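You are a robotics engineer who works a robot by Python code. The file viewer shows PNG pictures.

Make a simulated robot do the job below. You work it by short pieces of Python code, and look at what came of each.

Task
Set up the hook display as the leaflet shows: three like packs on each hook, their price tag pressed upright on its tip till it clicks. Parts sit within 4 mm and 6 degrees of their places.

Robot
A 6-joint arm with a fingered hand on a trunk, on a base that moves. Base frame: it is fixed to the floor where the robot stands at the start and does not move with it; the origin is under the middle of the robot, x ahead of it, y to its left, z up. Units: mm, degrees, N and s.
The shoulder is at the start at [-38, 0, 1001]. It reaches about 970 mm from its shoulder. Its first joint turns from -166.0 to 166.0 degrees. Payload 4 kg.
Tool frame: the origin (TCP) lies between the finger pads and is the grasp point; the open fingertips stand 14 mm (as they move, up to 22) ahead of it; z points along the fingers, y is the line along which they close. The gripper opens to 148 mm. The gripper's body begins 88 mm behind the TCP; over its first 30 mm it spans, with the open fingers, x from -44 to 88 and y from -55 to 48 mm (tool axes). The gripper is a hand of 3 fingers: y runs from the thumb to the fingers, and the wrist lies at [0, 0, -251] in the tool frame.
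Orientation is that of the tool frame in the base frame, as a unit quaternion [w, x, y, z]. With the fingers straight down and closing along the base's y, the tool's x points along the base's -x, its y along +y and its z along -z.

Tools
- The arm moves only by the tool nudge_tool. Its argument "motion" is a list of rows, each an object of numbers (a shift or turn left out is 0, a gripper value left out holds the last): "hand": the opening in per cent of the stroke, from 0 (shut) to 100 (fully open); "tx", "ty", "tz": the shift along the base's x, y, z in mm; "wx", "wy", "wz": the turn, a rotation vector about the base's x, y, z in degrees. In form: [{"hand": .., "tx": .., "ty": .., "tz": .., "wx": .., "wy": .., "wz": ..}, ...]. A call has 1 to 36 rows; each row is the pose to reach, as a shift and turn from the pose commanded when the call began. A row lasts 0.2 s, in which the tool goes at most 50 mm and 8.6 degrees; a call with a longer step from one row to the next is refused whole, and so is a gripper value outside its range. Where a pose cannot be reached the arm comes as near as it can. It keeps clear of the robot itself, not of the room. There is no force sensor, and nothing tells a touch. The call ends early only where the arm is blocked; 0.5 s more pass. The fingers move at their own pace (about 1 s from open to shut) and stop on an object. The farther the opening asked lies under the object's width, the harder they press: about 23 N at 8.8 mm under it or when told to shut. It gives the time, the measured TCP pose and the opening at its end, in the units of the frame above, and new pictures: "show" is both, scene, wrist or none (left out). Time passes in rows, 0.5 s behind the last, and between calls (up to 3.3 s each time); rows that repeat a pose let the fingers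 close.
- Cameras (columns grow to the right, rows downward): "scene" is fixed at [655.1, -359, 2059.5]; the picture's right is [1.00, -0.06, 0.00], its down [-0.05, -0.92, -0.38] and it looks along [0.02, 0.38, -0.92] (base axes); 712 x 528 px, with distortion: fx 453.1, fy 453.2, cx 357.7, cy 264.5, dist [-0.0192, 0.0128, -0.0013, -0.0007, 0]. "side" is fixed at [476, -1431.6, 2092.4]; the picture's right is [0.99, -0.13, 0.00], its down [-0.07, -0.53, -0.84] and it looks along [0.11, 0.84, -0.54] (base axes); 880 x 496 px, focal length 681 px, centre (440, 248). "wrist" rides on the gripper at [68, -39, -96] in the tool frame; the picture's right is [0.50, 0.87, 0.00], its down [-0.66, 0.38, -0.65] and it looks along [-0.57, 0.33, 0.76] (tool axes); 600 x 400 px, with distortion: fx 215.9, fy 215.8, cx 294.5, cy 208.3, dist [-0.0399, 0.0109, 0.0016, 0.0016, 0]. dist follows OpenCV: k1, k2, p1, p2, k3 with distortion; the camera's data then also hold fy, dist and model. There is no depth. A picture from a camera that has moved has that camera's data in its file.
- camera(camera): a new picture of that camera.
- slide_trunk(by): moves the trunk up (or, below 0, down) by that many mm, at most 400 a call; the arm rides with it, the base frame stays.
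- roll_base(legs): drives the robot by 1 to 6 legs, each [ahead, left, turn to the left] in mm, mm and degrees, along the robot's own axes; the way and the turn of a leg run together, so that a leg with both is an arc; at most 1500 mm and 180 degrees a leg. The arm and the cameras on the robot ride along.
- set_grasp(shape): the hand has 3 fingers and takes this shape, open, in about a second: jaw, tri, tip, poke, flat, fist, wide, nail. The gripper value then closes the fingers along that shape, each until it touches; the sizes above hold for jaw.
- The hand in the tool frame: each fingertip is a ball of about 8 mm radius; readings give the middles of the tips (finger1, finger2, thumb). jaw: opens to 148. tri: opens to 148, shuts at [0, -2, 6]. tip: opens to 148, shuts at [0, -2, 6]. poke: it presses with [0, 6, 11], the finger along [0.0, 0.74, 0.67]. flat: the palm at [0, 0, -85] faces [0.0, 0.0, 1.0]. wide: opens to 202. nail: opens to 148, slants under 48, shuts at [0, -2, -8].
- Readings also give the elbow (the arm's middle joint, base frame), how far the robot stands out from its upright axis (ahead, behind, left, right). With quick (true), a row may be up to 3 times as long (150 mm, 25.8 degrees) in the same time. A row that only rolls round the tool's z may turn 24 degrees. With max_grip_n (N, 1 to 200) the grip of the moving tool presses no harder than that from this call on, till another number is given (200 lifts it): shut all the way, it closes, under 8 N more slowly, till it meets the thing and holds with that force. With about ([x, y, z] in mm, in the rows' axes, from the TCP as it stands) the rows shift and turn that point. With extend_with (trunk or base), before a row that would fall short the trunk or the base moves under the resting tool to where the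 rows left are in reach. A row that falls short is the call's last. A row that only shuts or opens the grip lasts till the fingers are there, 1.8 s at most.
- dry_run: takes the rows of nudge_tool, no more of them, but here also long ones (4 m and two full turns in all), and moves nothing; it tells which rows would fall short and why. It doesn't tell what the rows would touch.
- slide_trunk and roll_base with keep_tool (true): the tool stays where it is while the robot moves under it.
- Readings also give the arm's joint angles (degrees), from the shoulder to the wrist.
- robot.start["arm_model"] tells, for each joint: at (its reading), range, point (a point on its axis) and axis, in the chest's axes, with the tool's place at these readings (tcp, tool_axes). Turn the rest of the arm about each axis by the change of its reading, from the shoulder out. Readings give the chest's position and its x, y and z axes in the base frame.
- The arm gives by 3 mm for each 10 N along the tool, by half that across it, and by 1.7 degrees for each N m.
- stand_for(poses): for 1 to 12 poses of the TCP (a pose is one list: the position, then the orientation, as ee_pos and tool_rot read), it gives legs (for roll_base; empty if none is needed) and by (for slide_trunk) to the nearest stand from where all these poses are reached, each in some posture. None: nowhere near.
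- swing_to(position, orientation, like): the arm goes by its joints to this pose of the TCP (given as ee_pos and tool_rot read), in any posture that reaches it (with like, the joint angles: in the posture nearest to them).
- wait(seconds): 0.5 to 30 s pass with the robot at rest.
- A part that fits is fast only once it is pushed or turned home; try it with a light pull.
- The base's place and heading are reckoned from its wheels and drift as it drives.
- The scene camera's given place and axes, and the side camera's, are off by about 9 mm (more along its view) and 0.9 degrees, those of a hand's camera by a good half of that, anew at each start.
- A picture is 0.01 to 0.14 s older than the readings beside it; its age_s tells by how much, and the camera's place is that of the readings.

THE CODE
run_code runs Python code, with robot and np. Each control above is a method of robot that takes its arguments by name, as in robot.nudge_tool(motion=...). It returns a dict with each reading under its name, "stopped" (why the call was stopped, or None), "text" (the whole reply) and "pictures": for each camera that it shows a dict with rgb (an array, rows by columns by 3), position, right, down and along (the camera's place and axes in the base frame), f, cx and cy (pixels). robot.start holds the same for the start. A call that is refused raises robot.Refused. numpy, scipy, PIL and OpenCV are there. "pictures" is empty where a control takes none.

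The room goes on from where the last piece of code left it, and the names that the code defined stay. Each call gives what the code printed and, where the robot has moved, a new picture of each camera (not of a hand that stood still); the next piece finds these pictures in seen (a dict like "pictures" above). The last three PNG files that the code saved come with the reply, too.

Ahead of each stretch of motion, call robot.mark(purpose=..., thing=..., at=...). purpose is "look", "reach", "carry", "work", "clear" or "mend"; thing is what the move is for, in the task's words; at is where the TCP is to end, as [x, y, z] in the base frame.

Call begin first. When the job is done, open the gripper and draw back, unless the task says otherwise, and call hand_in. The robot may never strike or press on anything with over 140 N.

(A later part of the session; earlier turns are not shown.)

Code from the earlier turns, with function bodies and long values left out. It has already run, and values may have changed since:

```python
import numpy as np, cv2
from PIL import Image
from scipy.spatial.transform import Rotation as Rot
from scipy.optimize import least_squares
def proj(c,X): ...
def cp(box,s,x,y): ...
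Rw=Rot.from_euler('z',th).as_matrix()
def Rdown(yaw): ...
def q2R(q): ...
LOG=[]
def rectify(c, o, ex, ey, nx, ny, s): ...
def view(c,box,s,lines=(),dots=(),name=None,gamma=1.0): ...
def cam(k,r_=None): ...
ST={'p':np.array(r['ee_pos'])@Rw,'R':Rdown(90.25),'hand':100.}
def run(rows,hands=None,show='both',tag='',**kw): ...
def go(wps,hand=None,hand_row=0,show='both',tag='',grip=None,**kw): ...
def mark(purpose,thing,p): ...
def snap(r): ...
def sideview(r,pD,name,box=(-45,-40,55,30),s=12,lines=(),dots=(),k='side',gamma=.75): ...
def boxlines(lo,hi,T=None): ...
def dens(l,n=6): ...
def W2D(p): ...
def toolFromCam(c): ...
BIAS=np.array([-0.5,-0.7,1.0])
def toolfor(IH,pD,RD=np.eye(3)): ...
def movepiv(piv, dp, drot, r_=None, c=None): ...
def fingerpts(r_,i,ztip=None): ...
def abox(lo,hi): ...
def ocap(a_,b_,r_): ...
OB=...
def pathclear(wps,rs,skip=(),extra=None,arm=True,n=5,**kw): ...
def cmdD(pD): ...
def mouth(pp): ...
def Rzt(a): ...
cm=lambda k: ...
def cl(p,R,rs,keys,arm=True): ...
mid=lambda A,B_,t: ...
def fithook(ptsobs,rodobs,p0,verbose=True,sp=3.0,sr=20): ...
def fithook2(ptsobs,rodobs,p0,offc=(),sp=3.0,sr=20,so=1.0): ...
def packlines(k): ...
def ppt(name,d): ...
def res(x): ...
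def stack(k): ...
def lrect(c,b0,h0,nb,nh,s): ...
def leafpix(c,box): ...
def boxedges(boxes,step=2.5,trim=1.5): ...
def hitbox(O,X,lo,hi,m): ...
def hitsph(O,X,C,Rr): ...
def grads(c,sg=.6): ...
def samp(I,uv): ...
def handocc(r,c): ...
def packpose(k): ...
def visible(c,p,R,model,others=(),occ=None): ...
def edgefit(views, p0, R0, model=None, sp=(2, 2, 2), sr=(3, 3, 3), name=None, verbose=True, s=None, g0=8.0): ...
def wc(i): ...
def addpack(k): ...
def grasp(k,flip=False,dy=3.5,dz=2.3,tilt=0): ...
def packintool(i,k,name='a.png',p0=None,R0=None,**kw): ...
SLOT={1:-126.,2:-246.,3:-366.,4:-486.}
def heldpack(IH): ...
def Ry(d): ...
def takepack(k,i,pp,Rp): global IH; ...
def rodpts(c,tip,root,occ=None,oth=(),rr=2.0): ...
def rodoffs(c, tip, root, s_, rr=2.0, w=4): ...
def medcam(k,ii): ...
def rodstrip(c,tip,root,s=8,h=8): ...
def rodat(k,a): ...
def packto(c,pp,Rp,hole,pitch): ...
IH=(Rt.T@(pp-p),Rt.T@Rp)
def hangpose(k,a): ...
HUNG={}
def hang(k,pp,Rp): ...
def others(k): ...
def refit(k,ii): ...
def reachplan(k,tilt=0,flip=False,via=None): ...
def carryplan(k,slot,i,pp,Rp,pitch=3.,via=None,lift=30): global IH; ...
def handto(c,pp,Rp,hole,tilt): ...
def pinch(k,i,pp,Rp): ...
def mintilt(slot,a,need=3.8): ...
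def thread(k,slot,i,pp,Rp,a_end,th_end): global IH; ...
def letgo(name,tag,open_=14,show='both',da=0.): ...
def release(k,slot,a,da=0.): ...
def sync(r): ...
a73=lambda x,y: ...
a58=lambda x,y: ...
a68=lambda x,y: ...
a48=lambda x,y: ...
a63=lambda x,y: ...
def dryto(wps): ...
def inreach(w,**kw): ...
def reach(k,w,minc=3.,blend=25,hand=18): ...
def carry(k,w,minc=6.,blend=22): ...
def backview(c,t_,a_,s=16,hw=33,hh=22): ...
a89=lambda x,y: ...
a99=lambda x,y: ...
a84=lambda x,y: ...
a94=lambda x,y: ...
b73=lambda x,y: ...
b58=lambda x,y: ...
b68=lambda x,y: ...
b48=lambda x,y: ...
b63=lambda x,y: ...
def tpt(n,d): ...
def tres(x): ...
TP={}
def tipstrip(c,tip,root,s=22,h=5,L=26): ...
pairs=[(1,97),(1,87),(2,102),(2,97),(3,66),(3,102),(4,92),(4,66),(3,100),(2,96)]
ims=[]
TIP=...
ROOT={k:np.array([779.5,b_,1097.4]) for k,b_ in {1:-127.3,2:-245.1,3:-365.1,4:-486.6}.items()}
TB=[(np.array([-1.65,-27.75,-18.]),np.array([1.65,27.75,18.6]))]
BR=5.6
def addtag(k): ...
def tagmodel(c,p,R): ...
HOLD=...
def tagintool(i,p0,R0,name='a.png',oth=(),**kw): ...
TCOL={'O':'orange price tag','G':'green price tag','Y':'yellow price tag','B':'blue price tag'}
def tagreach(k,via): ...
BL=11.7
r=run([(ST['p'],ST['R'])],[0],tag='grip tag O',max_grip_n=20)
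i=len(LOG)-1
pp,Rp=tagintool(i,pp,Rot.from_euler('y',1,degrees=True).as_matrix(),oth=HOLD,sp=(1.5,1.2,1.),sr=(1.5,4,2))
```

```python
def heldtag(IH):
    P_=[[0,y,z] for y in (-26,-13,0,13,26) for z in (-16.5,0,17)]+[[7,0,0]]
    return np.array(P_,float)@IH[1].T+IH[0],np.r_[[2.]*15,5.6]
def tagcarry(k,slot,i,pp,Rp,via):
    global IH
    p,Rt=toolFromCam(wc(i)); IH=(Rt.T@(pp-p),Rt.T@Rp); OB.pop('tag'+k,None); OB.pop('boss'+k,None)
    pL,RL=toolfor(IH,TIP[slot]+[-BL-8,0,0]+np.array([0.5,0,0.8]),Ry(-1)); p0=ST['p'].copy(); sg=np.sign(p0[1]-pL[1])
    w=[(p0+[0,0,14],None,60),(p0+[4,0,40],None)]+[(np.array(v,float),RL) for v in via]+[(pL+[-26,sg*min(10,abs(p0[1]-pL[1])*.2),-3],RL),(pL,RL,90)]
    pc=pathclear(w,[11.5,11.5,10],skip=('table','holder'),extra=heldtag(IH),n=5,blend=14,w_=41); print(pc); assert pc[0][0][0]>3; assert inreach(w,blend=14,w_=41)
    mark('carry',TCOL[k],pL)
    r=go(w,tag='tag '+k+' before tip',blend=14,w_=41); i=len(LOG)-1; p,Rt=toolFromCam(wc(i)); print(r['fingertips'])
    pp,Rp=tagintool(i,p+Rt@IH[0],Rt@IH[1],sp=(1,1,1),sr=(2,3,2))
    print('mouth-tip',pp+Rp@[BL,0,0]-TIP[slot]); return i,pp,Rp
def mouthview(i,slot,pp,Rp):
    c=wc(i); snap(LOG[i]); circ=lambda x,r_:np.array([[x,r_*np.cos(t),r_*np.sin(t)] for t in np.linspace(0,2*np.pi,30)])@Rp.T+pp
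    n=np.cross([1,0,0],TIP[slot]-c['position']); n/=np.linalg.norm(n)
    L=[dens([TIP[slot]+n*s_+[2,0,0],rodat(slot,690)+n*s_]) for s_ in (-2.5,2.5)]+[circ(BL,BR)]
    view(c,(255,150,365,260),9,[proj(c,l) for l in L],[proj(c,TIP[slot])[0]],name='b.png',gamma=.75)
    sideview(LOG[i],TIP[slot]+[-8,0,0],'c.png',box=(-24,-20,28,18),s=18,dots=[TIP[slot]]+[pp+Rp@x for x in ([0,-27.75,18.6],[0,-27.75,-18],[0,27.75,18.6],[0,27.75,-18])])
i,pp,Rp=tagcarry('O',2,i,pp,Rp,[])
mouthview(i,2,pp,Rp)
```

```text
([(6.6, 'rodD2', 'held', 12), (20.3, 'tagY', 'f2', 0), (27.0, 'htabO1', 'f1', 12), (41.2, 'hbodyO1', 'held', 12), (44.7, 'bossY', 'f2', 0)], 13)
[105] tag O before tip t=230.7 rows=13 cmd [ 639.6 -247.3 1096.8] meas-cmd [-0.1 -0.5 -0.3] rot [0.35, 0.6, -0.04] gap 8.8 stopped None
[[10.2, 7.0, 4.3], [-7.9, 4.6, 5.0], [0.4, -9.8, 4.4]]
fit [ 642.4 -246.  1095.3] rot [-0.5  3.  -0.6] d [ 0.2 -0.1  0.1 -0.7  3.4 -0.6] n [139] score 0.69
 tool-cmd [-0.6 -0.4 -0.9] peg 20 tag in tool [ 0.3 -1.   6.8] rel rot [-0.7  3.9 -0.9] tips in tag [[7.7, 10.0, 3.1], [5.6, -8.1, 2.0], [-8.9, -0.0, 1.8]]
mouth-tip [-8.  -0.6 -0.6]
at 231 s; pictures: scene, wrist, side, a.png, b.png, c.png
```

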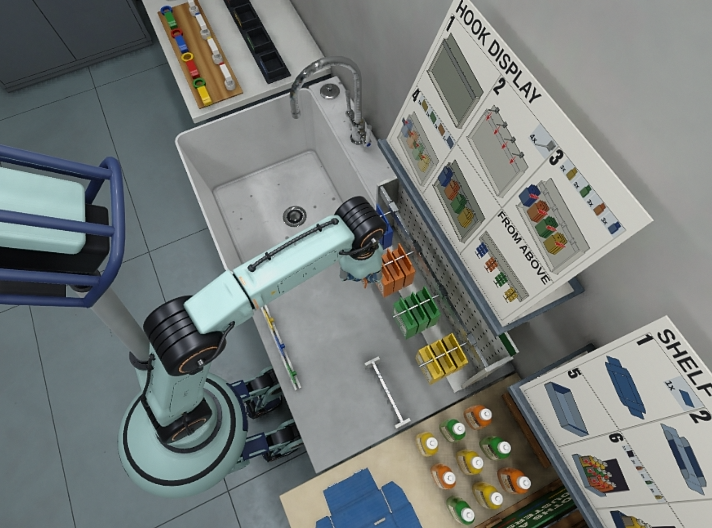

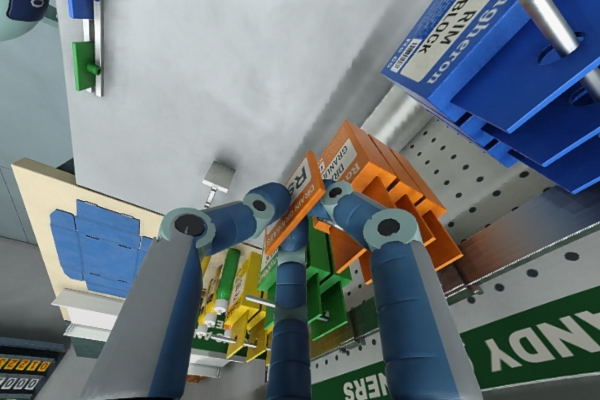

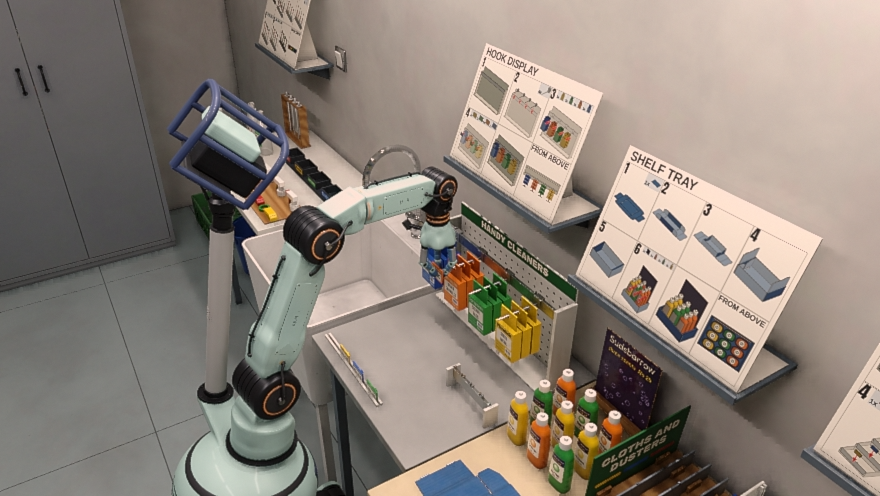

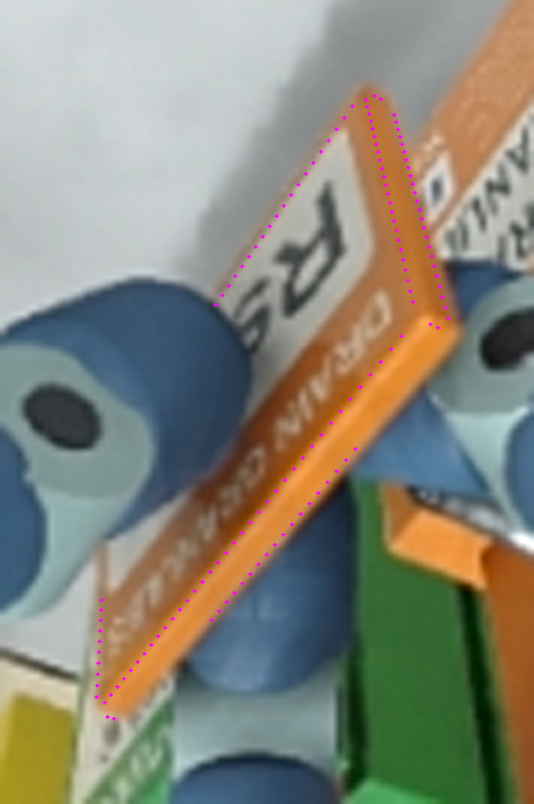

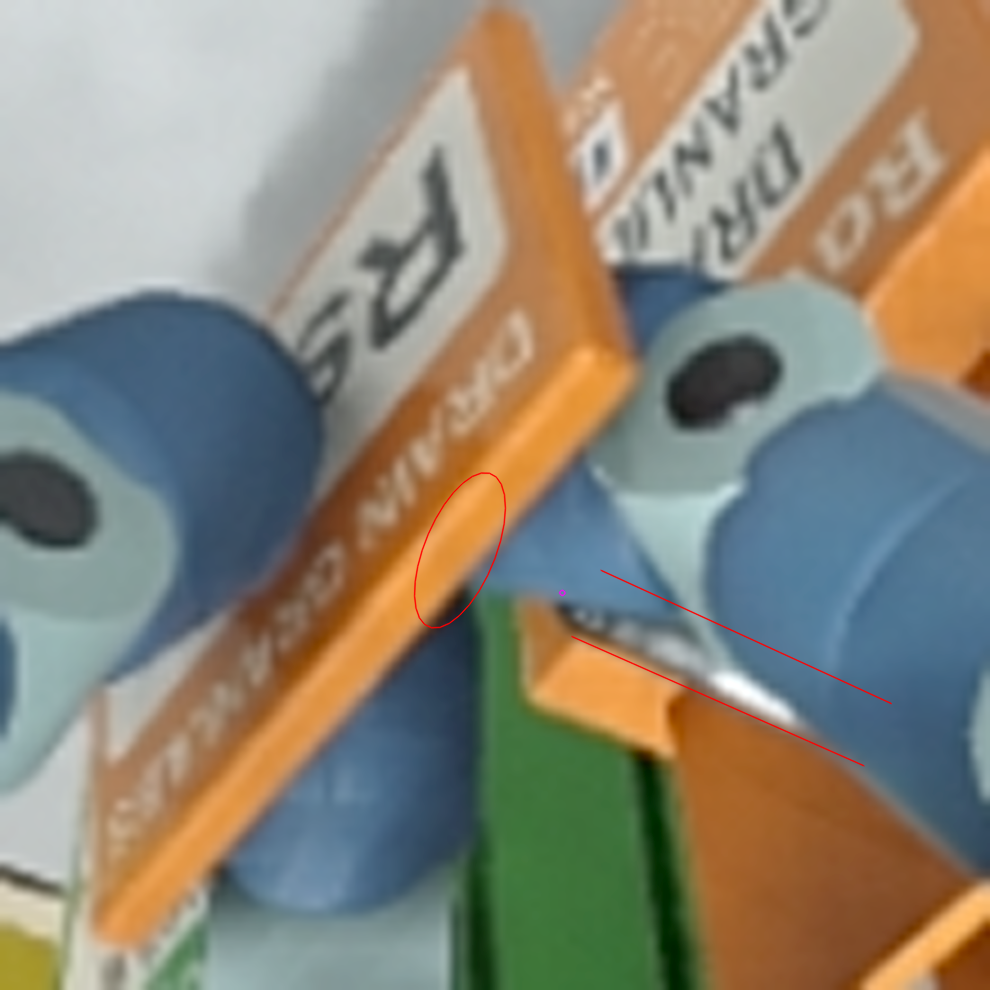

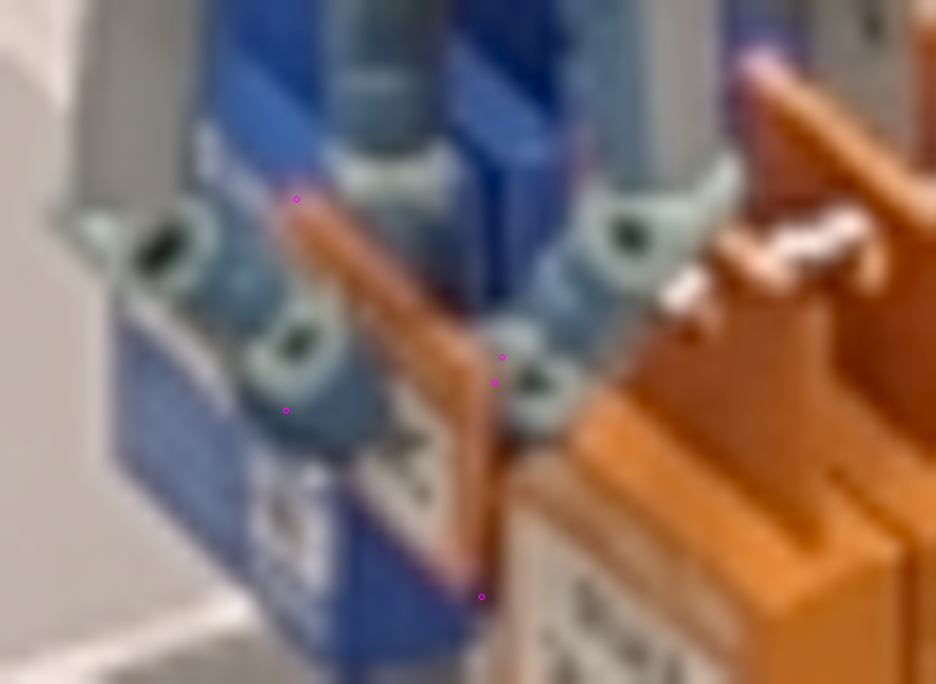

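```python
c=wc(105); cs=cam('side',LOG[105])
im=view(c,(255,140,335,265),10,gamma=.8)
Image.fromarray(im).save('a.png')
print('O1 by side only'); p1_,R1_=edgefit([(cs,others('O1'),None,1.)],*HUNG['O1'],sp=(1.5,1.5,1.5),sr=(0,1,0)); print(proj(cs,p1_)-proj(cs,HUNG['O1'][0]))
print('G1 by side only'); p1_,R1_=edgefit([(cs,others('G1'),None,1.)],*HUNG['G1'],sp=(1.5,1.5,1.5),sr=(0,1,0)); print(proj(cs,p1_)-proj(cs,HUNG['G1'][0]))
p,Rt=toolFromCam(c)
ch=[fingerpts(r_,j,4.5)[0]@Rt.T+p for j,r_ in enumerate((12,9.5,9.8))]
sideview(LOG[105],TIP[2]+[-8,0,20],'c.png',box=(-28,-24,28,26),s=18,lines=ch+[x for x in boxlines(*TB[0],T=(pp,Rp))],dots=[TIP[2]])
print([ (proj(cs,pp+d)-proj(cs,pp)).round(2).tolist() for d in np.eye(3)])
```

```text
O1 by side only
fit [ 697.1 -244.7 1092.7] rot [-0.  -0.1  1.5] d [ 0.3  0.2  0.4 -0.1] n [322] score 0.68
[[ 0.  -0.2]]
G1 by side only
fit [ 696.7 -364.5 1092.8] rot [-0.  -0.5  0.2] d [-0.   0.1  0.1 -0.5] n [321] score 0.74
[[-0.  -0.1]]
[[[0.33, -0.11]], [[-0.2, -0.19]], [[0.0, -0.32]]]
at 231 s; pictures: a.png, c.png
```

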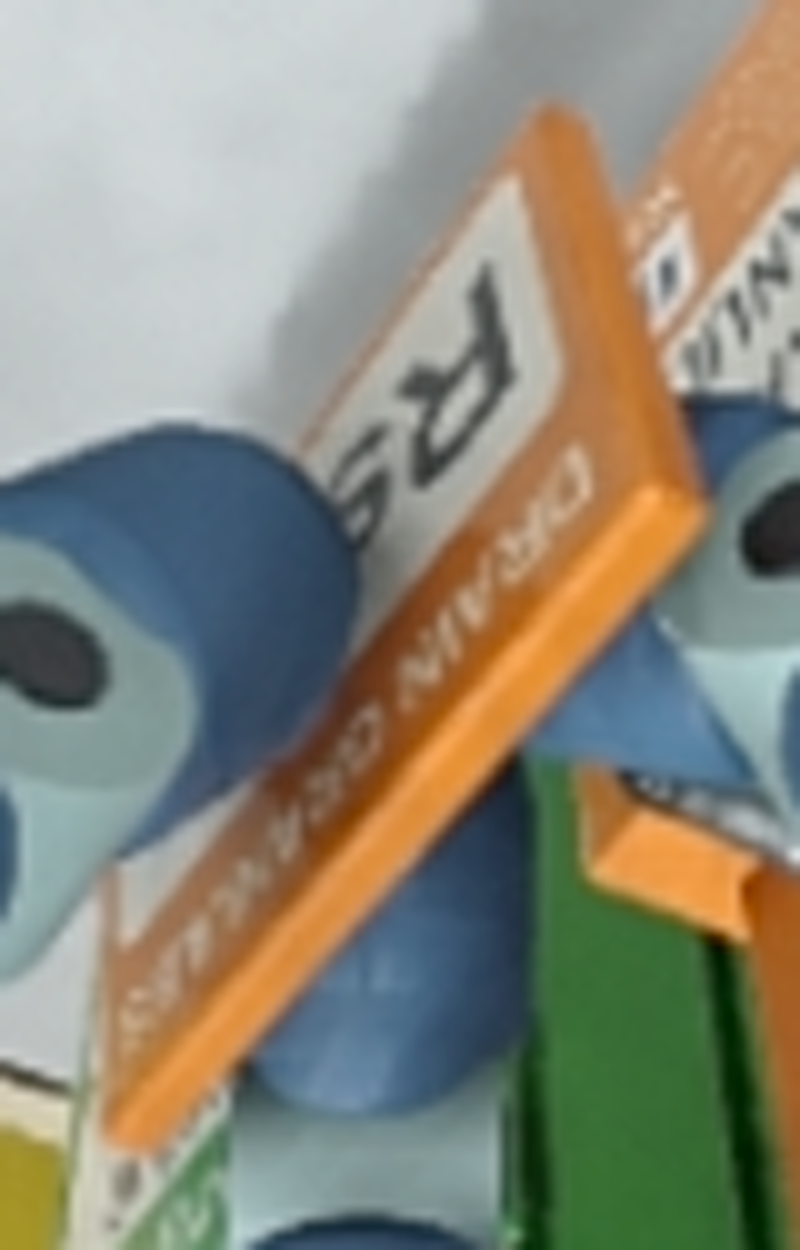

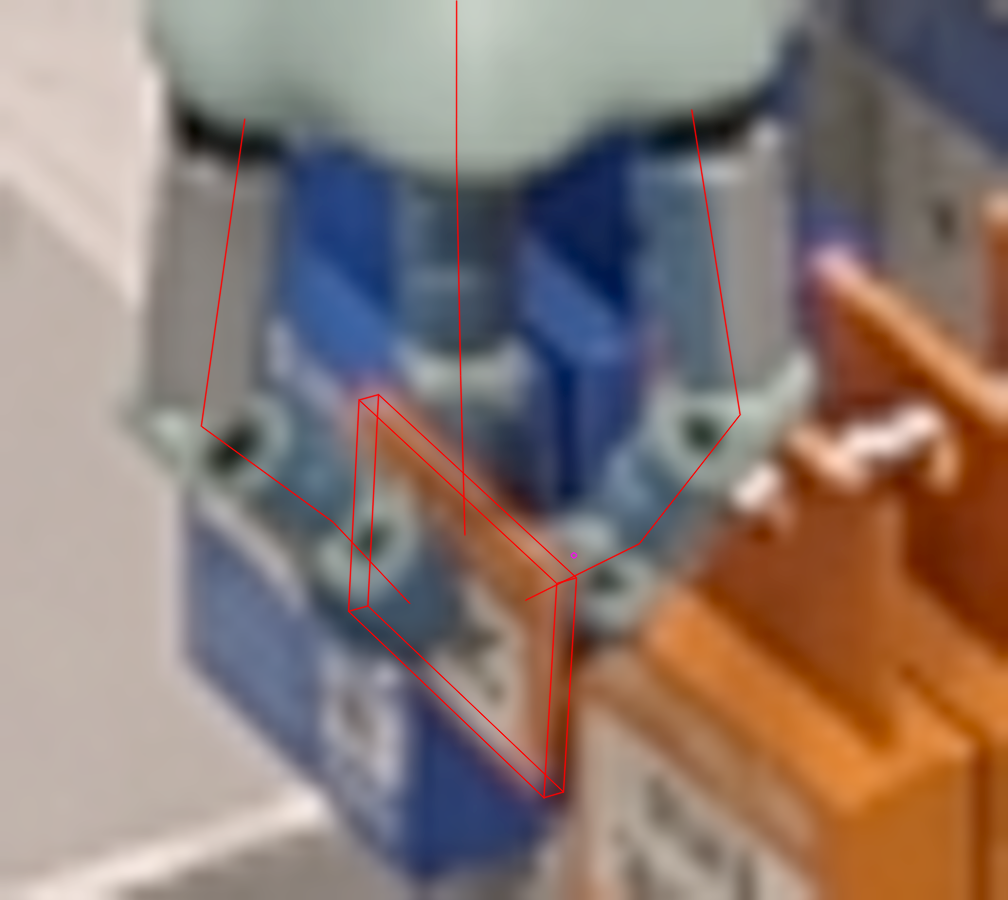

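```python
def tagcorners(c,obs,p0,R0,w_=27.9,t=3.5,H=None,sp=1.5):
    def pt(n,H): return np.array([t/2*(1 if n[2]=='b' else -1),w_*(1 if n[1]=='l' else -1),H/2*(1 if n[0]=='t' else -1)])
    def pose(x): return p0+x[:3],Rot.from_rotvec(np.radians(x[3:6])).as_matrix()@R0
    def res(x):
        p,R=pose(x); return np.r_[np.concatenate([(proj(c,p+R@pt(n,H or x[6]))[0]-uv)/.35 for n,uv in obs.items()]),x[:3]/sp,x[3:6]/[1.5,5,3],(x[6]-37)/2]
    s=least_squares(res,np.r_[np.zeros(6),37]); p,R=pose(s.x); sd_=np.sqrt(np.diag(np.linalg.inv(s.jac.T@s.jac)))
    print('tag',p,'rot',np.degrees(Rot.from_matrix(R).as_rotvec()).round(1),'H %.1f'%s.x[6],'sd',sd_.round(1),'res',s.fun[:2*len(obs)].round(1)); return p,R
ob={n:cp((255,140),10,*uv) for n,uv in dict(blf=(547,95),blb=(589,116),tlf=(651,479),tlb=(711,512),trf=(99,1141),trb=(148,1163)).items()}
for w_,t in ((27.75,3.3),(28,3.6),(28,4)):
    p2,R2=tagcorners(c,ob,pp,Rp,w_,t); print(' in tool',Rt.T@(p2-p),'mouth-tip',p2+R2@[BL,0,0]-TIP[2])
c4=wc(104); view(c4,(255,140,335,265),10,gamma=.8,name='a.png')
```

```text
tag [ 642.2 -245.5 1095. ] rot [-0.9  3.9 -1.5] H 37.8 sd [0.4 0.5 1.  0.5 0.6 0.3 1.1] res [-0.5 -0.6  0.6  0.7  0.3  0.7 -0.4 -0.8 -0.1  1.1  0.1 -1.1]
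 in tool [ 0.8 -1.2  7. ] mouth-tip [-8.2 -0.4 -1.1]
tag [ 642.4 -246.  1094.5] rot [-0.8  4.2 -1.4] H 37.7 sd [0.4 0.5 1.  0.5 0.6 0.3 1. ] res [-1.1 -0.9  1.2  1.  -0.3  0.4  0.4 -0.5 -0.7  0.9  0.7 -1. ]
 in tool [ 0.3 -1.   7.5] mouth-tip [-8.  -0.8 -1.6]
tag [ 642.6 -246.2 1094.1] rot [-1.   4.  -1.6] H 38.1 sd [0.4 0.5 1.  0.4 0.6 0.3 1. ] res [-1.9 -1.3  1.8  1.5 -1.2 -0.   1.4  0.1 -1.6  0.6  1.5 -0.8]
 in tool [ 0.1 -0.9  7.9] mouth-tip [-7.9 -1.  -2. ]
at 231 s; pictures: a.png
```

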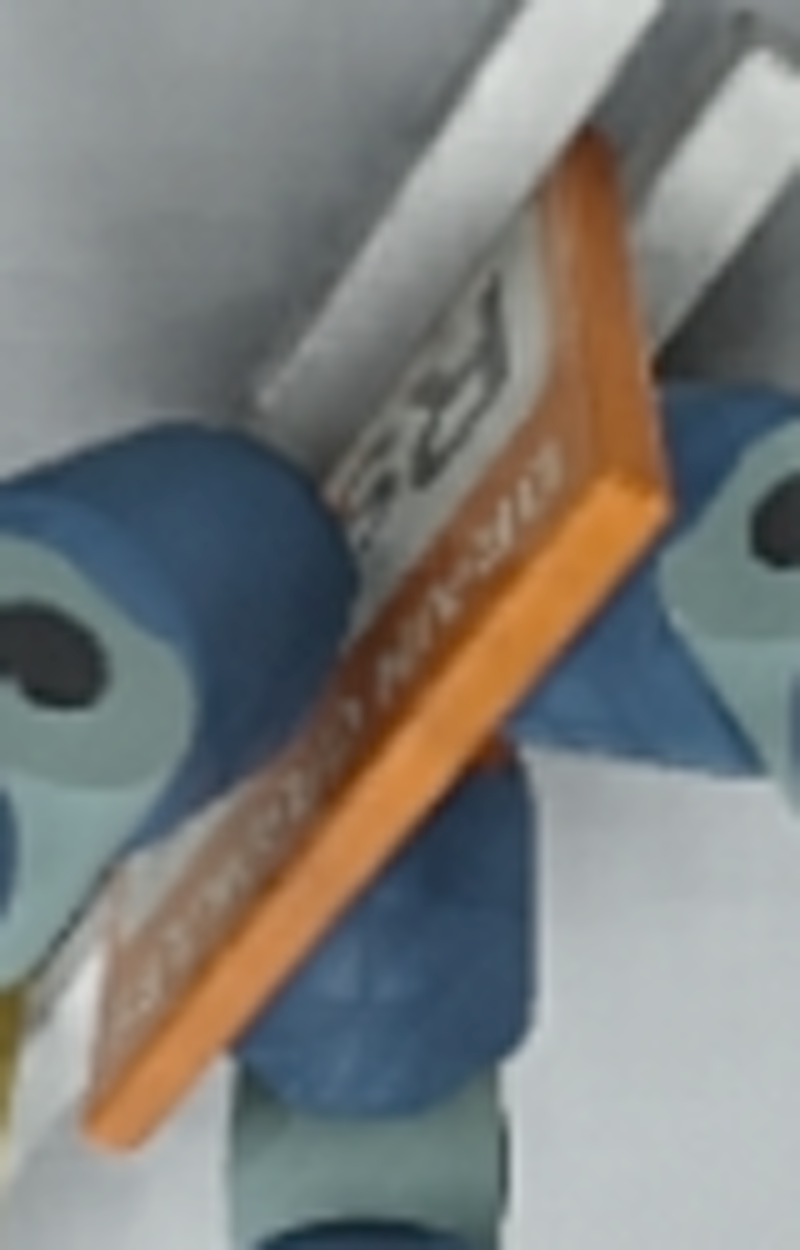

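```python
def tagto(c,pp,Rp,slot,depth,fix=1.):
    m=pp+Rp@[BL,0,0]; dr=fix*np.degrees(Rot.from_matrix(Ry(-1)@Rp.T).as_rotvec())
    return movepiv(m,rodat(slot,TIP[slot][0]+depth)-m,dr,c=c)
pp=np.array([642.3,-245.65,1095.15]); Rp=Rot.from_rotvec(np.radians([-.7,3.8,-1.2])).as_matrix(); IH=(Rt.T@(pp-p),Rt.T@Rp)
A1=tagto(c,pp,Rp,2,-4); A2=tagto(c,pp,Rp,2,5); print(A1[0]-ST['p'],A2[0]-A1[0])
mark('work',TCOL['O'],A2[0]+[8,0,0])
rows=[mid((ST['p'],ST['R']),A1,.5),A1]+[mid(A1,A2,t) for t in (.3,.55,.8,1)]
r=run(rows,tag='tag O started'); i=len(LOG)-1; print(r['fingertips'])
def tagcheck(i,slot,name='a.png'):
    p,Rt=toolFromCam(wc(i)); pp,Rp=tagintool(i,p+Rt@IH[0],Rt@IH[1],name=name,sp=(1.5,1,1),sr=(2,3,2))
    m=pp+Rp@[BL,0,0]; print(' depth %.1f'%(m[0]-TIP[slot][0]),'mouth-rod',(m-rodat(slot,m[0]))[1:]); return pp,Rp
pp,Rp=tagcheck(i,2); mouthview(i,2,pp,Rp)
```

```text
[ 3.5  0.1 -0.1] [9.  0.1 0.2]
[106] tag O started t=232.2 rows=6 cmd [ 652.2 -247.2 1096.9] meas-cmd [-0.4 -0.5  0.7] rot [0.01, 0.28, 0.03] gap 8.6 stopped None
[[10.2, 7.0, 4.3], [-7.9, 4.6, 5.0], [0.4, -9.8, 4.4]]
fit [ 654.3 -245.7 1095.8] rot [ 0.  -0.1 -0.2] d [-0.6 -0.2  0.1  0.2  1.1 -0.2] n [139] score 0.69
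 tool-cmd [-1.2 -0.3 -0.4] peg 22 tag in tool [ 0.4 -1.7  6.7] rel rot [-0.7  5.8 -1.8] tips in tag [[8.1, 10.0, 3.4], [6.3, -8.2, 2.3], [-8.3, -0.3, 1.5]]
 depth 3.9 mouth-rod [-0.2  0.5]
at 232 s; pictures: scene, wrist, side, a.png, b.png, c.png
```

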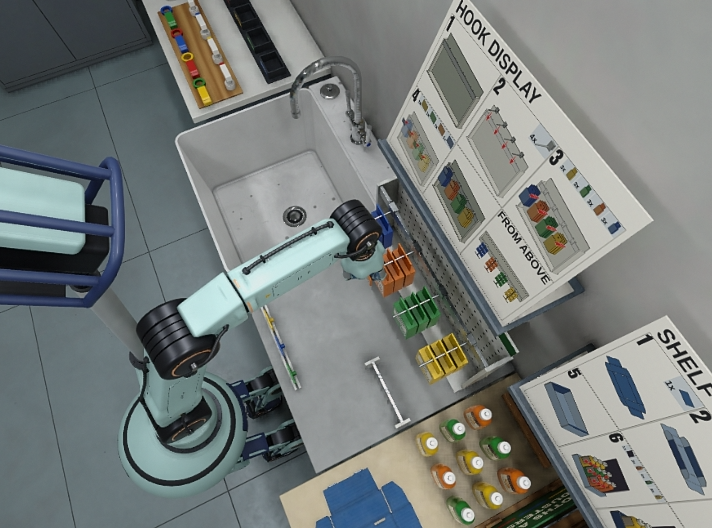

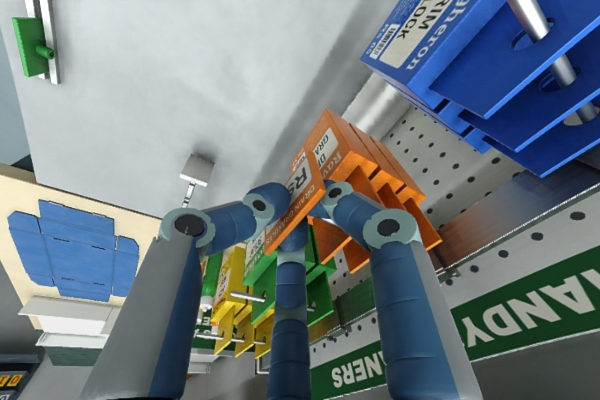

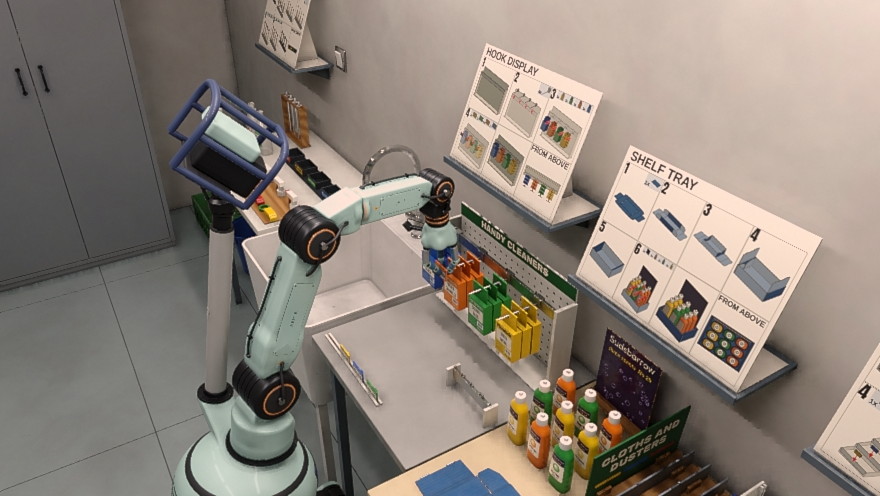

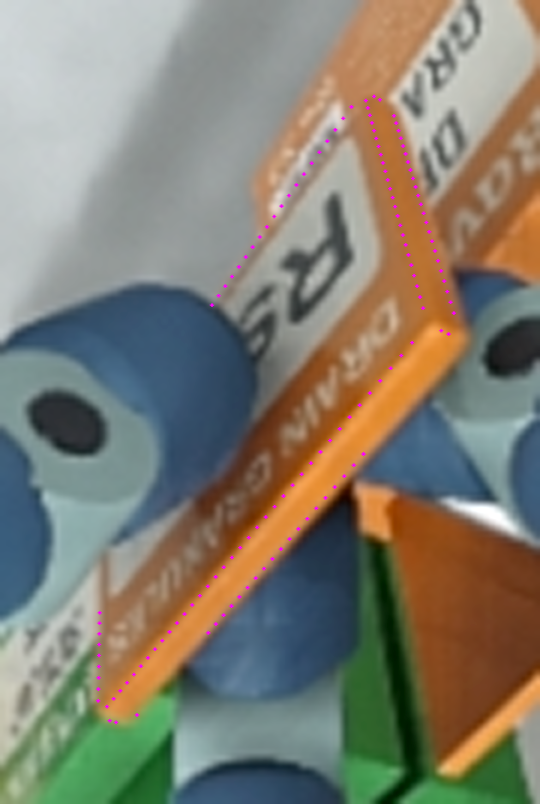

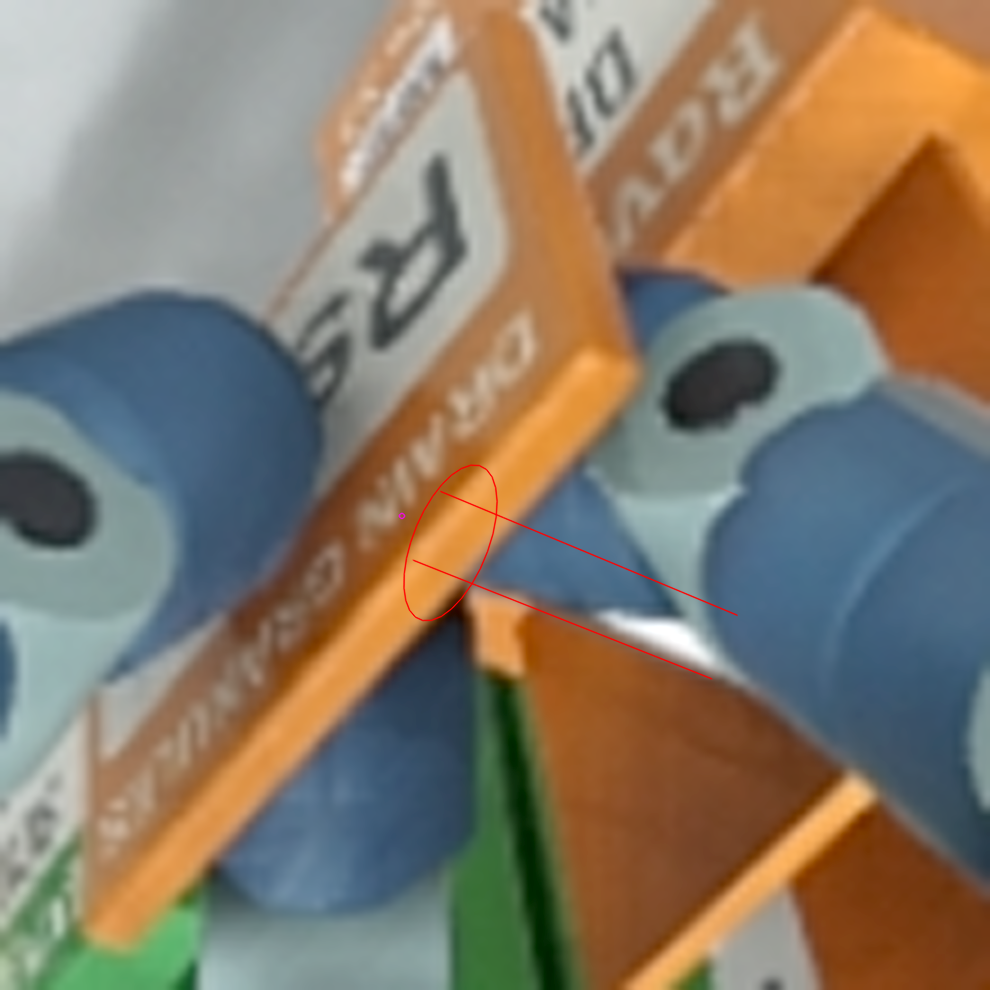

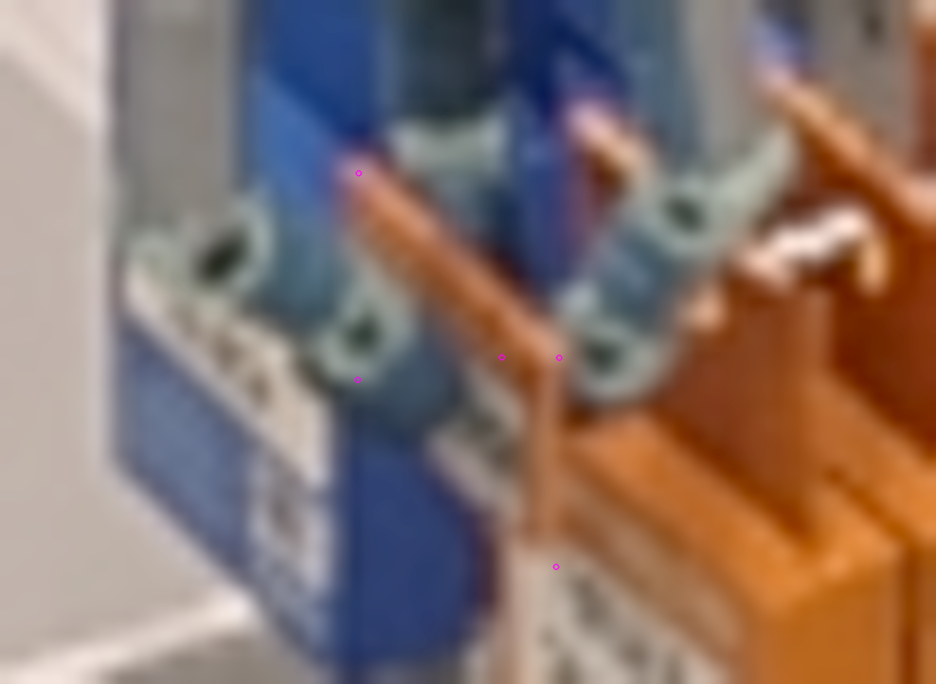

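```python
p0=ST['p'].copy(); R0=ST['R']; ax=np.array([1,0,0.017])
mark('work',TCOL['O'],p0+ax*9.3)
r=run([(p0+ax*d,R0) for d in (2.5,5,7,8.3,9.3)],tag='tag O pressed'); i=len(LOG)-1; print(r['fingertips'])
pp,Rp=tagcheck(i,2); mouthview(i,2,pp,Rp)
```

```text
[107] tag O pressed t=233.4 rows=5 cmd [ 661.5 -247.2 1097.1] meas-cmd [-4.2 -0.9 -0.3] rot [0.04, 0.44, 0.04] gap 8.5 stopped None
[[10.6, 4.3, 5.0], [-7.9, 4.3, 5.1], [-0.3, -9.8, 4.5]]
fit [ 660.4 -245.7 1096.2] rot [-1.  -3.3 -0.3] d [-1.2 -0.5 -0.  -0.7 -2.2 -0.3] n [152] score 0.70
 tool-cmd [-3.8 -0.1 -0. ] peg 21 tag in tool [ 0.1 -2.3  6.8] rel rot [-1.7  2.5 -1.8] tips in tag [[6.2, 10.6, 2.4], [6.8, -7.9, 1.8], [-7.5, -0.7, 2.0]]
 depth 9.9 mouth-rod [-0.3  1.4]
at 233 s; pictures: scene, wrist, side, a.png, b.png, c.png
```

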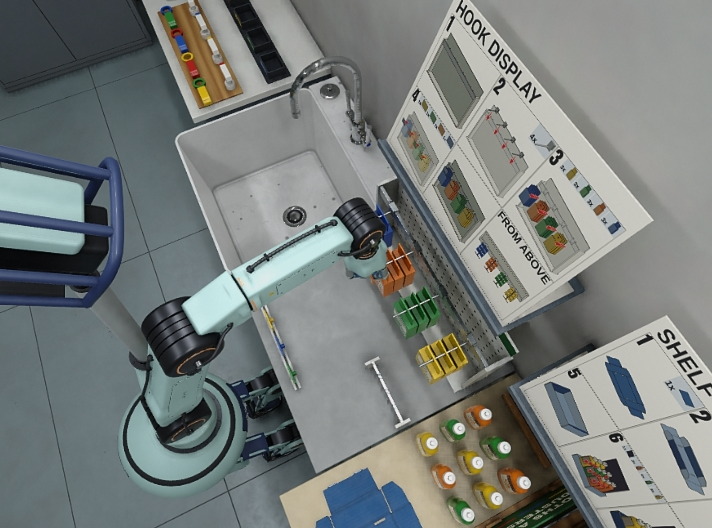

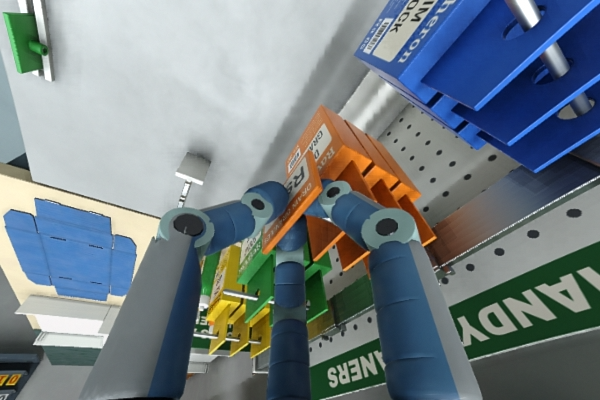

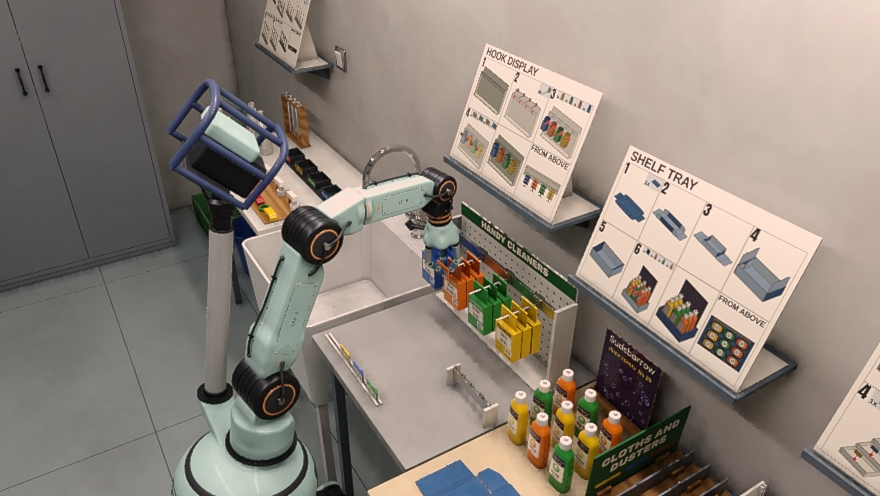

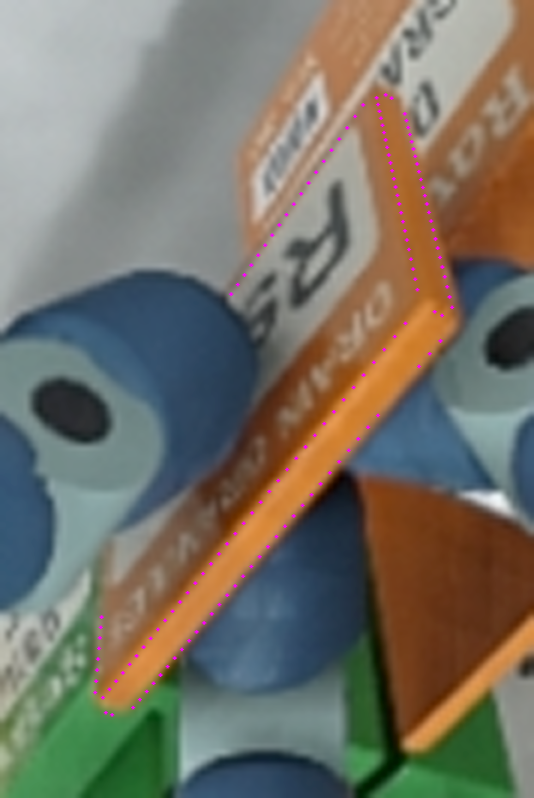

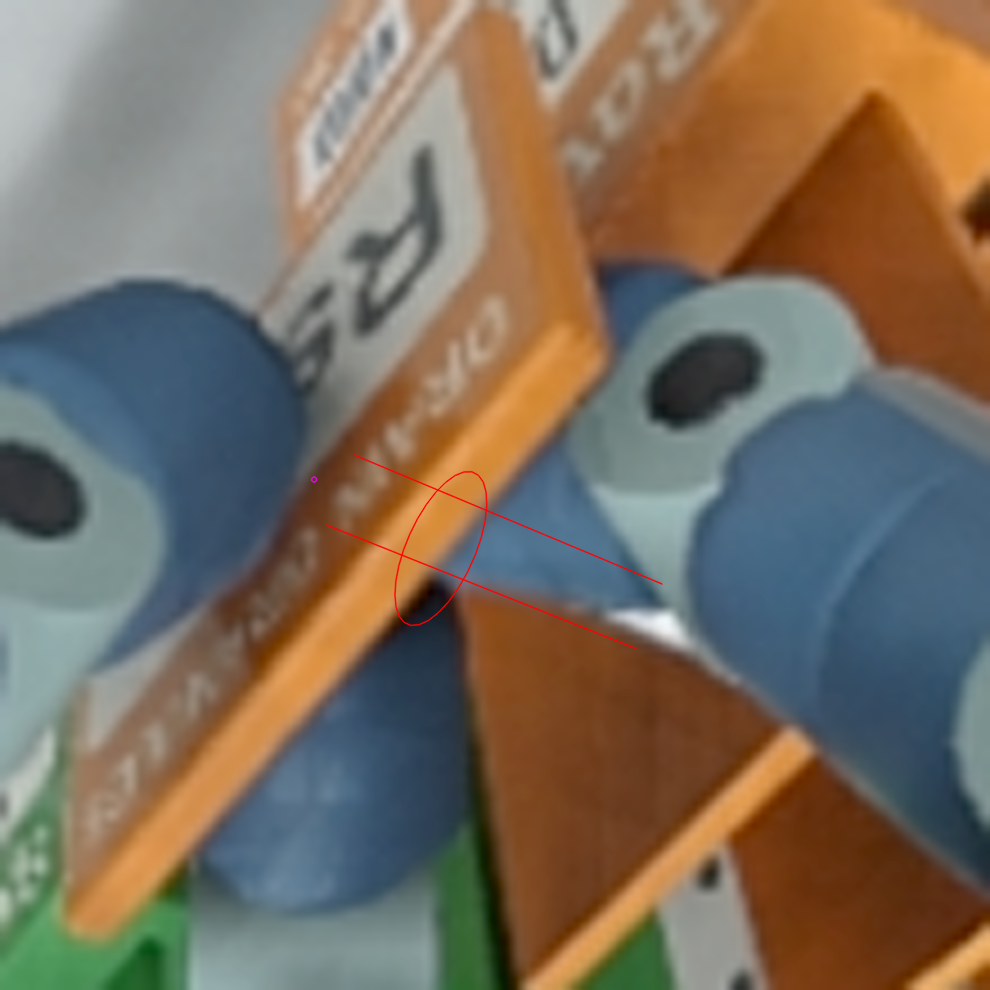

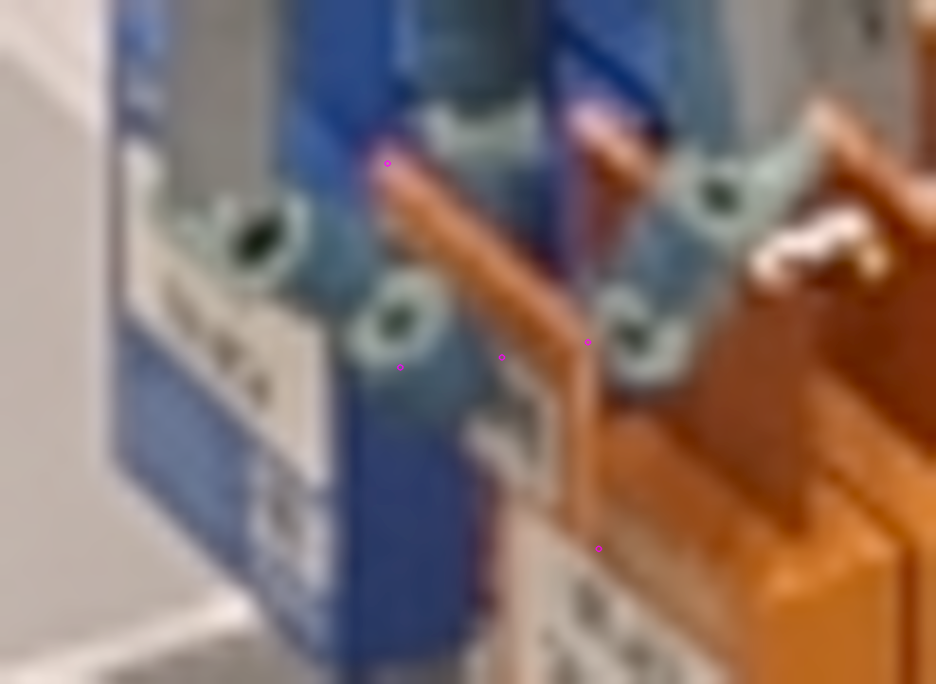

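```python
import inspect
u=np.array([1,0,0.017]); p0=ST['p'].copy(); R0=ST['R'].copy()
mark('work',TCOL['O'],p0-4.8*u)
r=run([(p0-2.5*u,R0),(p0-4.8*u,R0)],tag='light pull O'); i=len(LOG)-1
pp,Rp=tagcheck(i,2)
```

```text
[108] light pull O t=234.1 rows=2 cmd [ 656.7 -247.2 1097. ] meas-cmd [ 0.6 -1.1  0.7] rot [0.07, 0.18, 0.04] gap 8.9 stopped None
fit [ 659.8 -246.2 1096. ] rot [-0.7 -2.  -0.1] d [-0.8 -0.4  0.1 -0.4 -0.7 -0.1] n [144] score 0.71
 tool-cmd [ 0.1 -0.7 -0.2] peg 20 tag in tool [ 0.3 -2.   6.7] rel rot [-1.4  4.  -1.6] tips in tag [[5.8, 10.4, 2.4], [7.1, -8.1, 1.7], [-8.1, -0.4, 1.4]]
 depth 9.4 mouth-rod [-0.8  1. ]
at 234 s; pictures: scene, wrist, side, a.png
```

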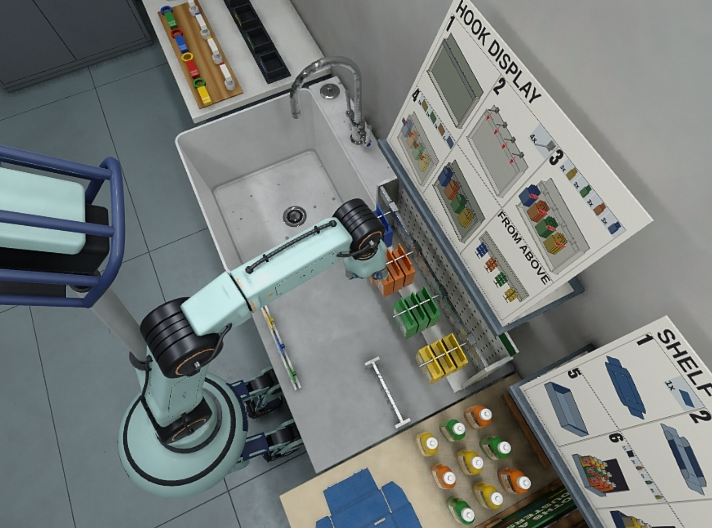

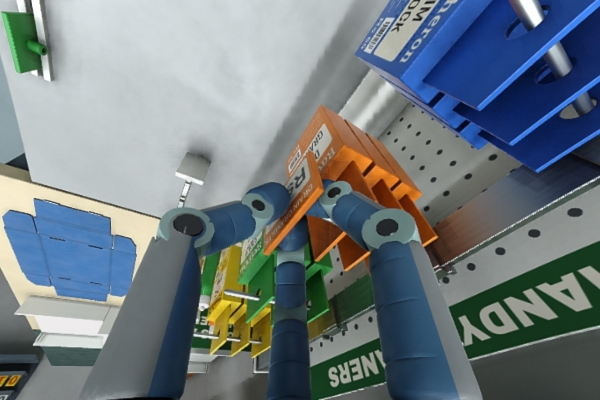

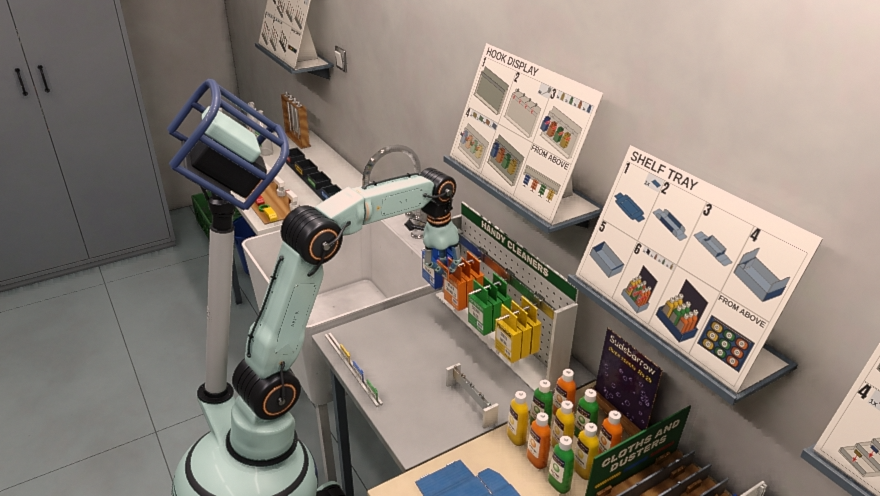

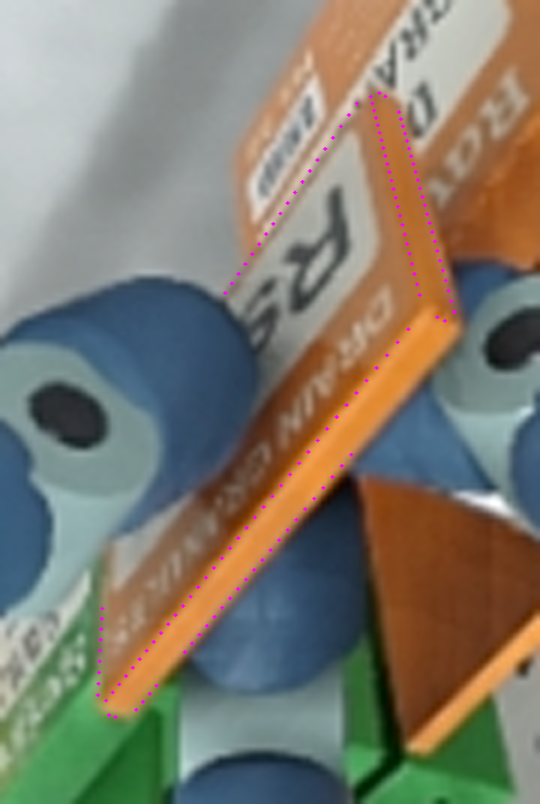

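```python
for j in range(102,109):
    r=LOG[j]; e=np.array(r['ee_pos'])@Rw; Rm=Rw.T@q2R(r['tool_rot'])
    p,Rt=toolFromCam(wc(j))
    print(j,r.get('tag'),r['cmd'][0].round(1),(e-r['cmd'][0]).round(2),np.degrees(Rot.from_matrix(Rm@r['cmd'][1].T).as_rotvec()).round(2),'PnP tool-cmd',(p-W2D(r['cmd'][0])-BIAS).round(2),p.round(1),r['fingertips'])
print(LOG[108]['text'])
```

```text
102 O1 released [ 692.8 -246.7 1132. ] [-1.1 -0.3  0.4] [0.  0.5 0.2] PnP tool-cmd [-0.8 -0.1 -0.4] [ 696.4 -245.6 1137.6] [[16.2, 10.0, 5.7], [-16.3, 9.3, 6.2], [0.1, -18.0, 6.6]]
103 at tag O [392.2 -99.  874.3] [-0.3 -0.5  0. ] [0.1 0.5 0.5] PnP tool-cmd [-0.1  0.3 -1.1] [396.9 -96.4 879.3] [[24.8, 14.7, 6.0], [-24.1, 14.0, 6.0], [1.0, -28.4, 6.0]]
104 grip tag O [392.2 -99.  874.3] [ 1.3 -0.3  0.6] [0.2 0.3 0.4] PnP tool-cmd [ 0.8  0.6 -1.2] [397.8 -96.1 879.2] [[10.7, 6.5, 4.5], [-8.9, 5.0, 4.7], [0.4, -9.8, 4.4]]
105 tag O before tip [ 639.6 -247.3 1096.8] [-0.1 -0.5 -0.3] [ 0.3  0.6 -0. ] PnP tool-cmd [-0.6 -0.4 -0.9] [ 643.3 -246.3 1102.1] [[10.2, 7.0, 4.3], [-7.9, 4.6, 5.0], [0.4, -9.8, 4.4]]
106 tag O started [ 652.2 -247.2 1096.9] [-0.4 -0.5  0.7] [0.  0.3 0. ] PnP tool-cmd [-1.2 -0.3 -0.4] [ 655.3 -246.2 1102.7] [[10.2, 7.0, 4.3], [-7.9, 4.6, 5.0], [0.4, -9.8, 4.4]]
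107 tag O pressed [ 661.5 -247.2 1097.1] [-4.2 -0.9 -0.3] [0.  0.4 0. ] PnP tool-cmd [-3.8 -0.1 -0. ] [ 662.  -245.9 1103.2] [[10.6, 4.3, 5.0], [-7.9, 4.3, 5.1], [-0.3, -9.8, 4.5]]
108 light pull O [ 656.7 -247.2 1097. ] [ 0.6 -1.1  0.7] [0.1 0.2 0. ] PnP tool-cmd [ 0.1 -0.7 -0.2] [ 661.1 -246.6 1102.9] [[10.6, 4.3, 5.0], [-8.0, 5.0, 5.3], [0.1, -9.9, 4.7]]
clock: 234.1
ee_pos: [701.9, 31.8, 1097.7]
tool_rot: [0.024, 0.537, 0.842, 0.048]
finger_gap: 8.9
shape: jaw
fingertips: [[10.6, 4.3, 5.0], [-8.0, 5.0, 5.3], [0.1, -9.9, 4.7]]
joint angles: [-9.8, 6.4, 0.0, 78.6, -2.2, 77.7, 8.4]
elbow: [388.2, -171.2, 1345.7]
joints allow a turn about the tool's z of: [160.0, -180.0]
trunk travel left (down, up): [-150.0, 167.0]
robot x, y, heading: [288.8, -230.1, 23.3]
stands out: [520.0, 316.0, 349.0, 260.0]
chest position: [230.5, -256.0, 1007.0]
chest axes: [[0.899, 0.3916, -0.1961], [-0.3993, 0.9168, 0.0002], [0.1798, 0.0781, 0.9806]]
at 234 s; pictures: none, as the robot has not moved
```

```python
p0=ST['p'].copy(); R0=ST['R'].copy()
mark('work',TCOL['O'],p0-1.4*u)
r=run([(p0-1.4*u,R0)],tag='light pull O 2',show='wrist'); i=len(LOG)-1
pp,Rp=tagcheck(i,2)
```

```text
[109] light pull O 2 t=234.5 rows=1 cmd [ 655.3 -247.2 1097. ] meas-cmd [ 1.7 -1.1  0.6] rot [-0.02, 0.12, 0.03] gap 8.9 stopped None
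fit [ 659.8 -246.2 1095.9] rot [-0.5 -2.   0. ] d [-0.6 -0.3  0.  -0.3 -0.6  0. ] n [140] score 0.70
 tool-cmd [ 1.3 -0.9 -0.2] peg 20 tag in tool [ 0.4 -1.8  6.8] rel rot [-1.2  4.2 -1.5] tips in tag [[5.7, 10.3, 2.4], [6.9, -8.3, 1.8], [-8.2, -0.6, 1.5]]
 depth 9.4 mouth-rod [-0.7  0.9]
at 235 s; pictures: scene, wrist, side, a.png
```

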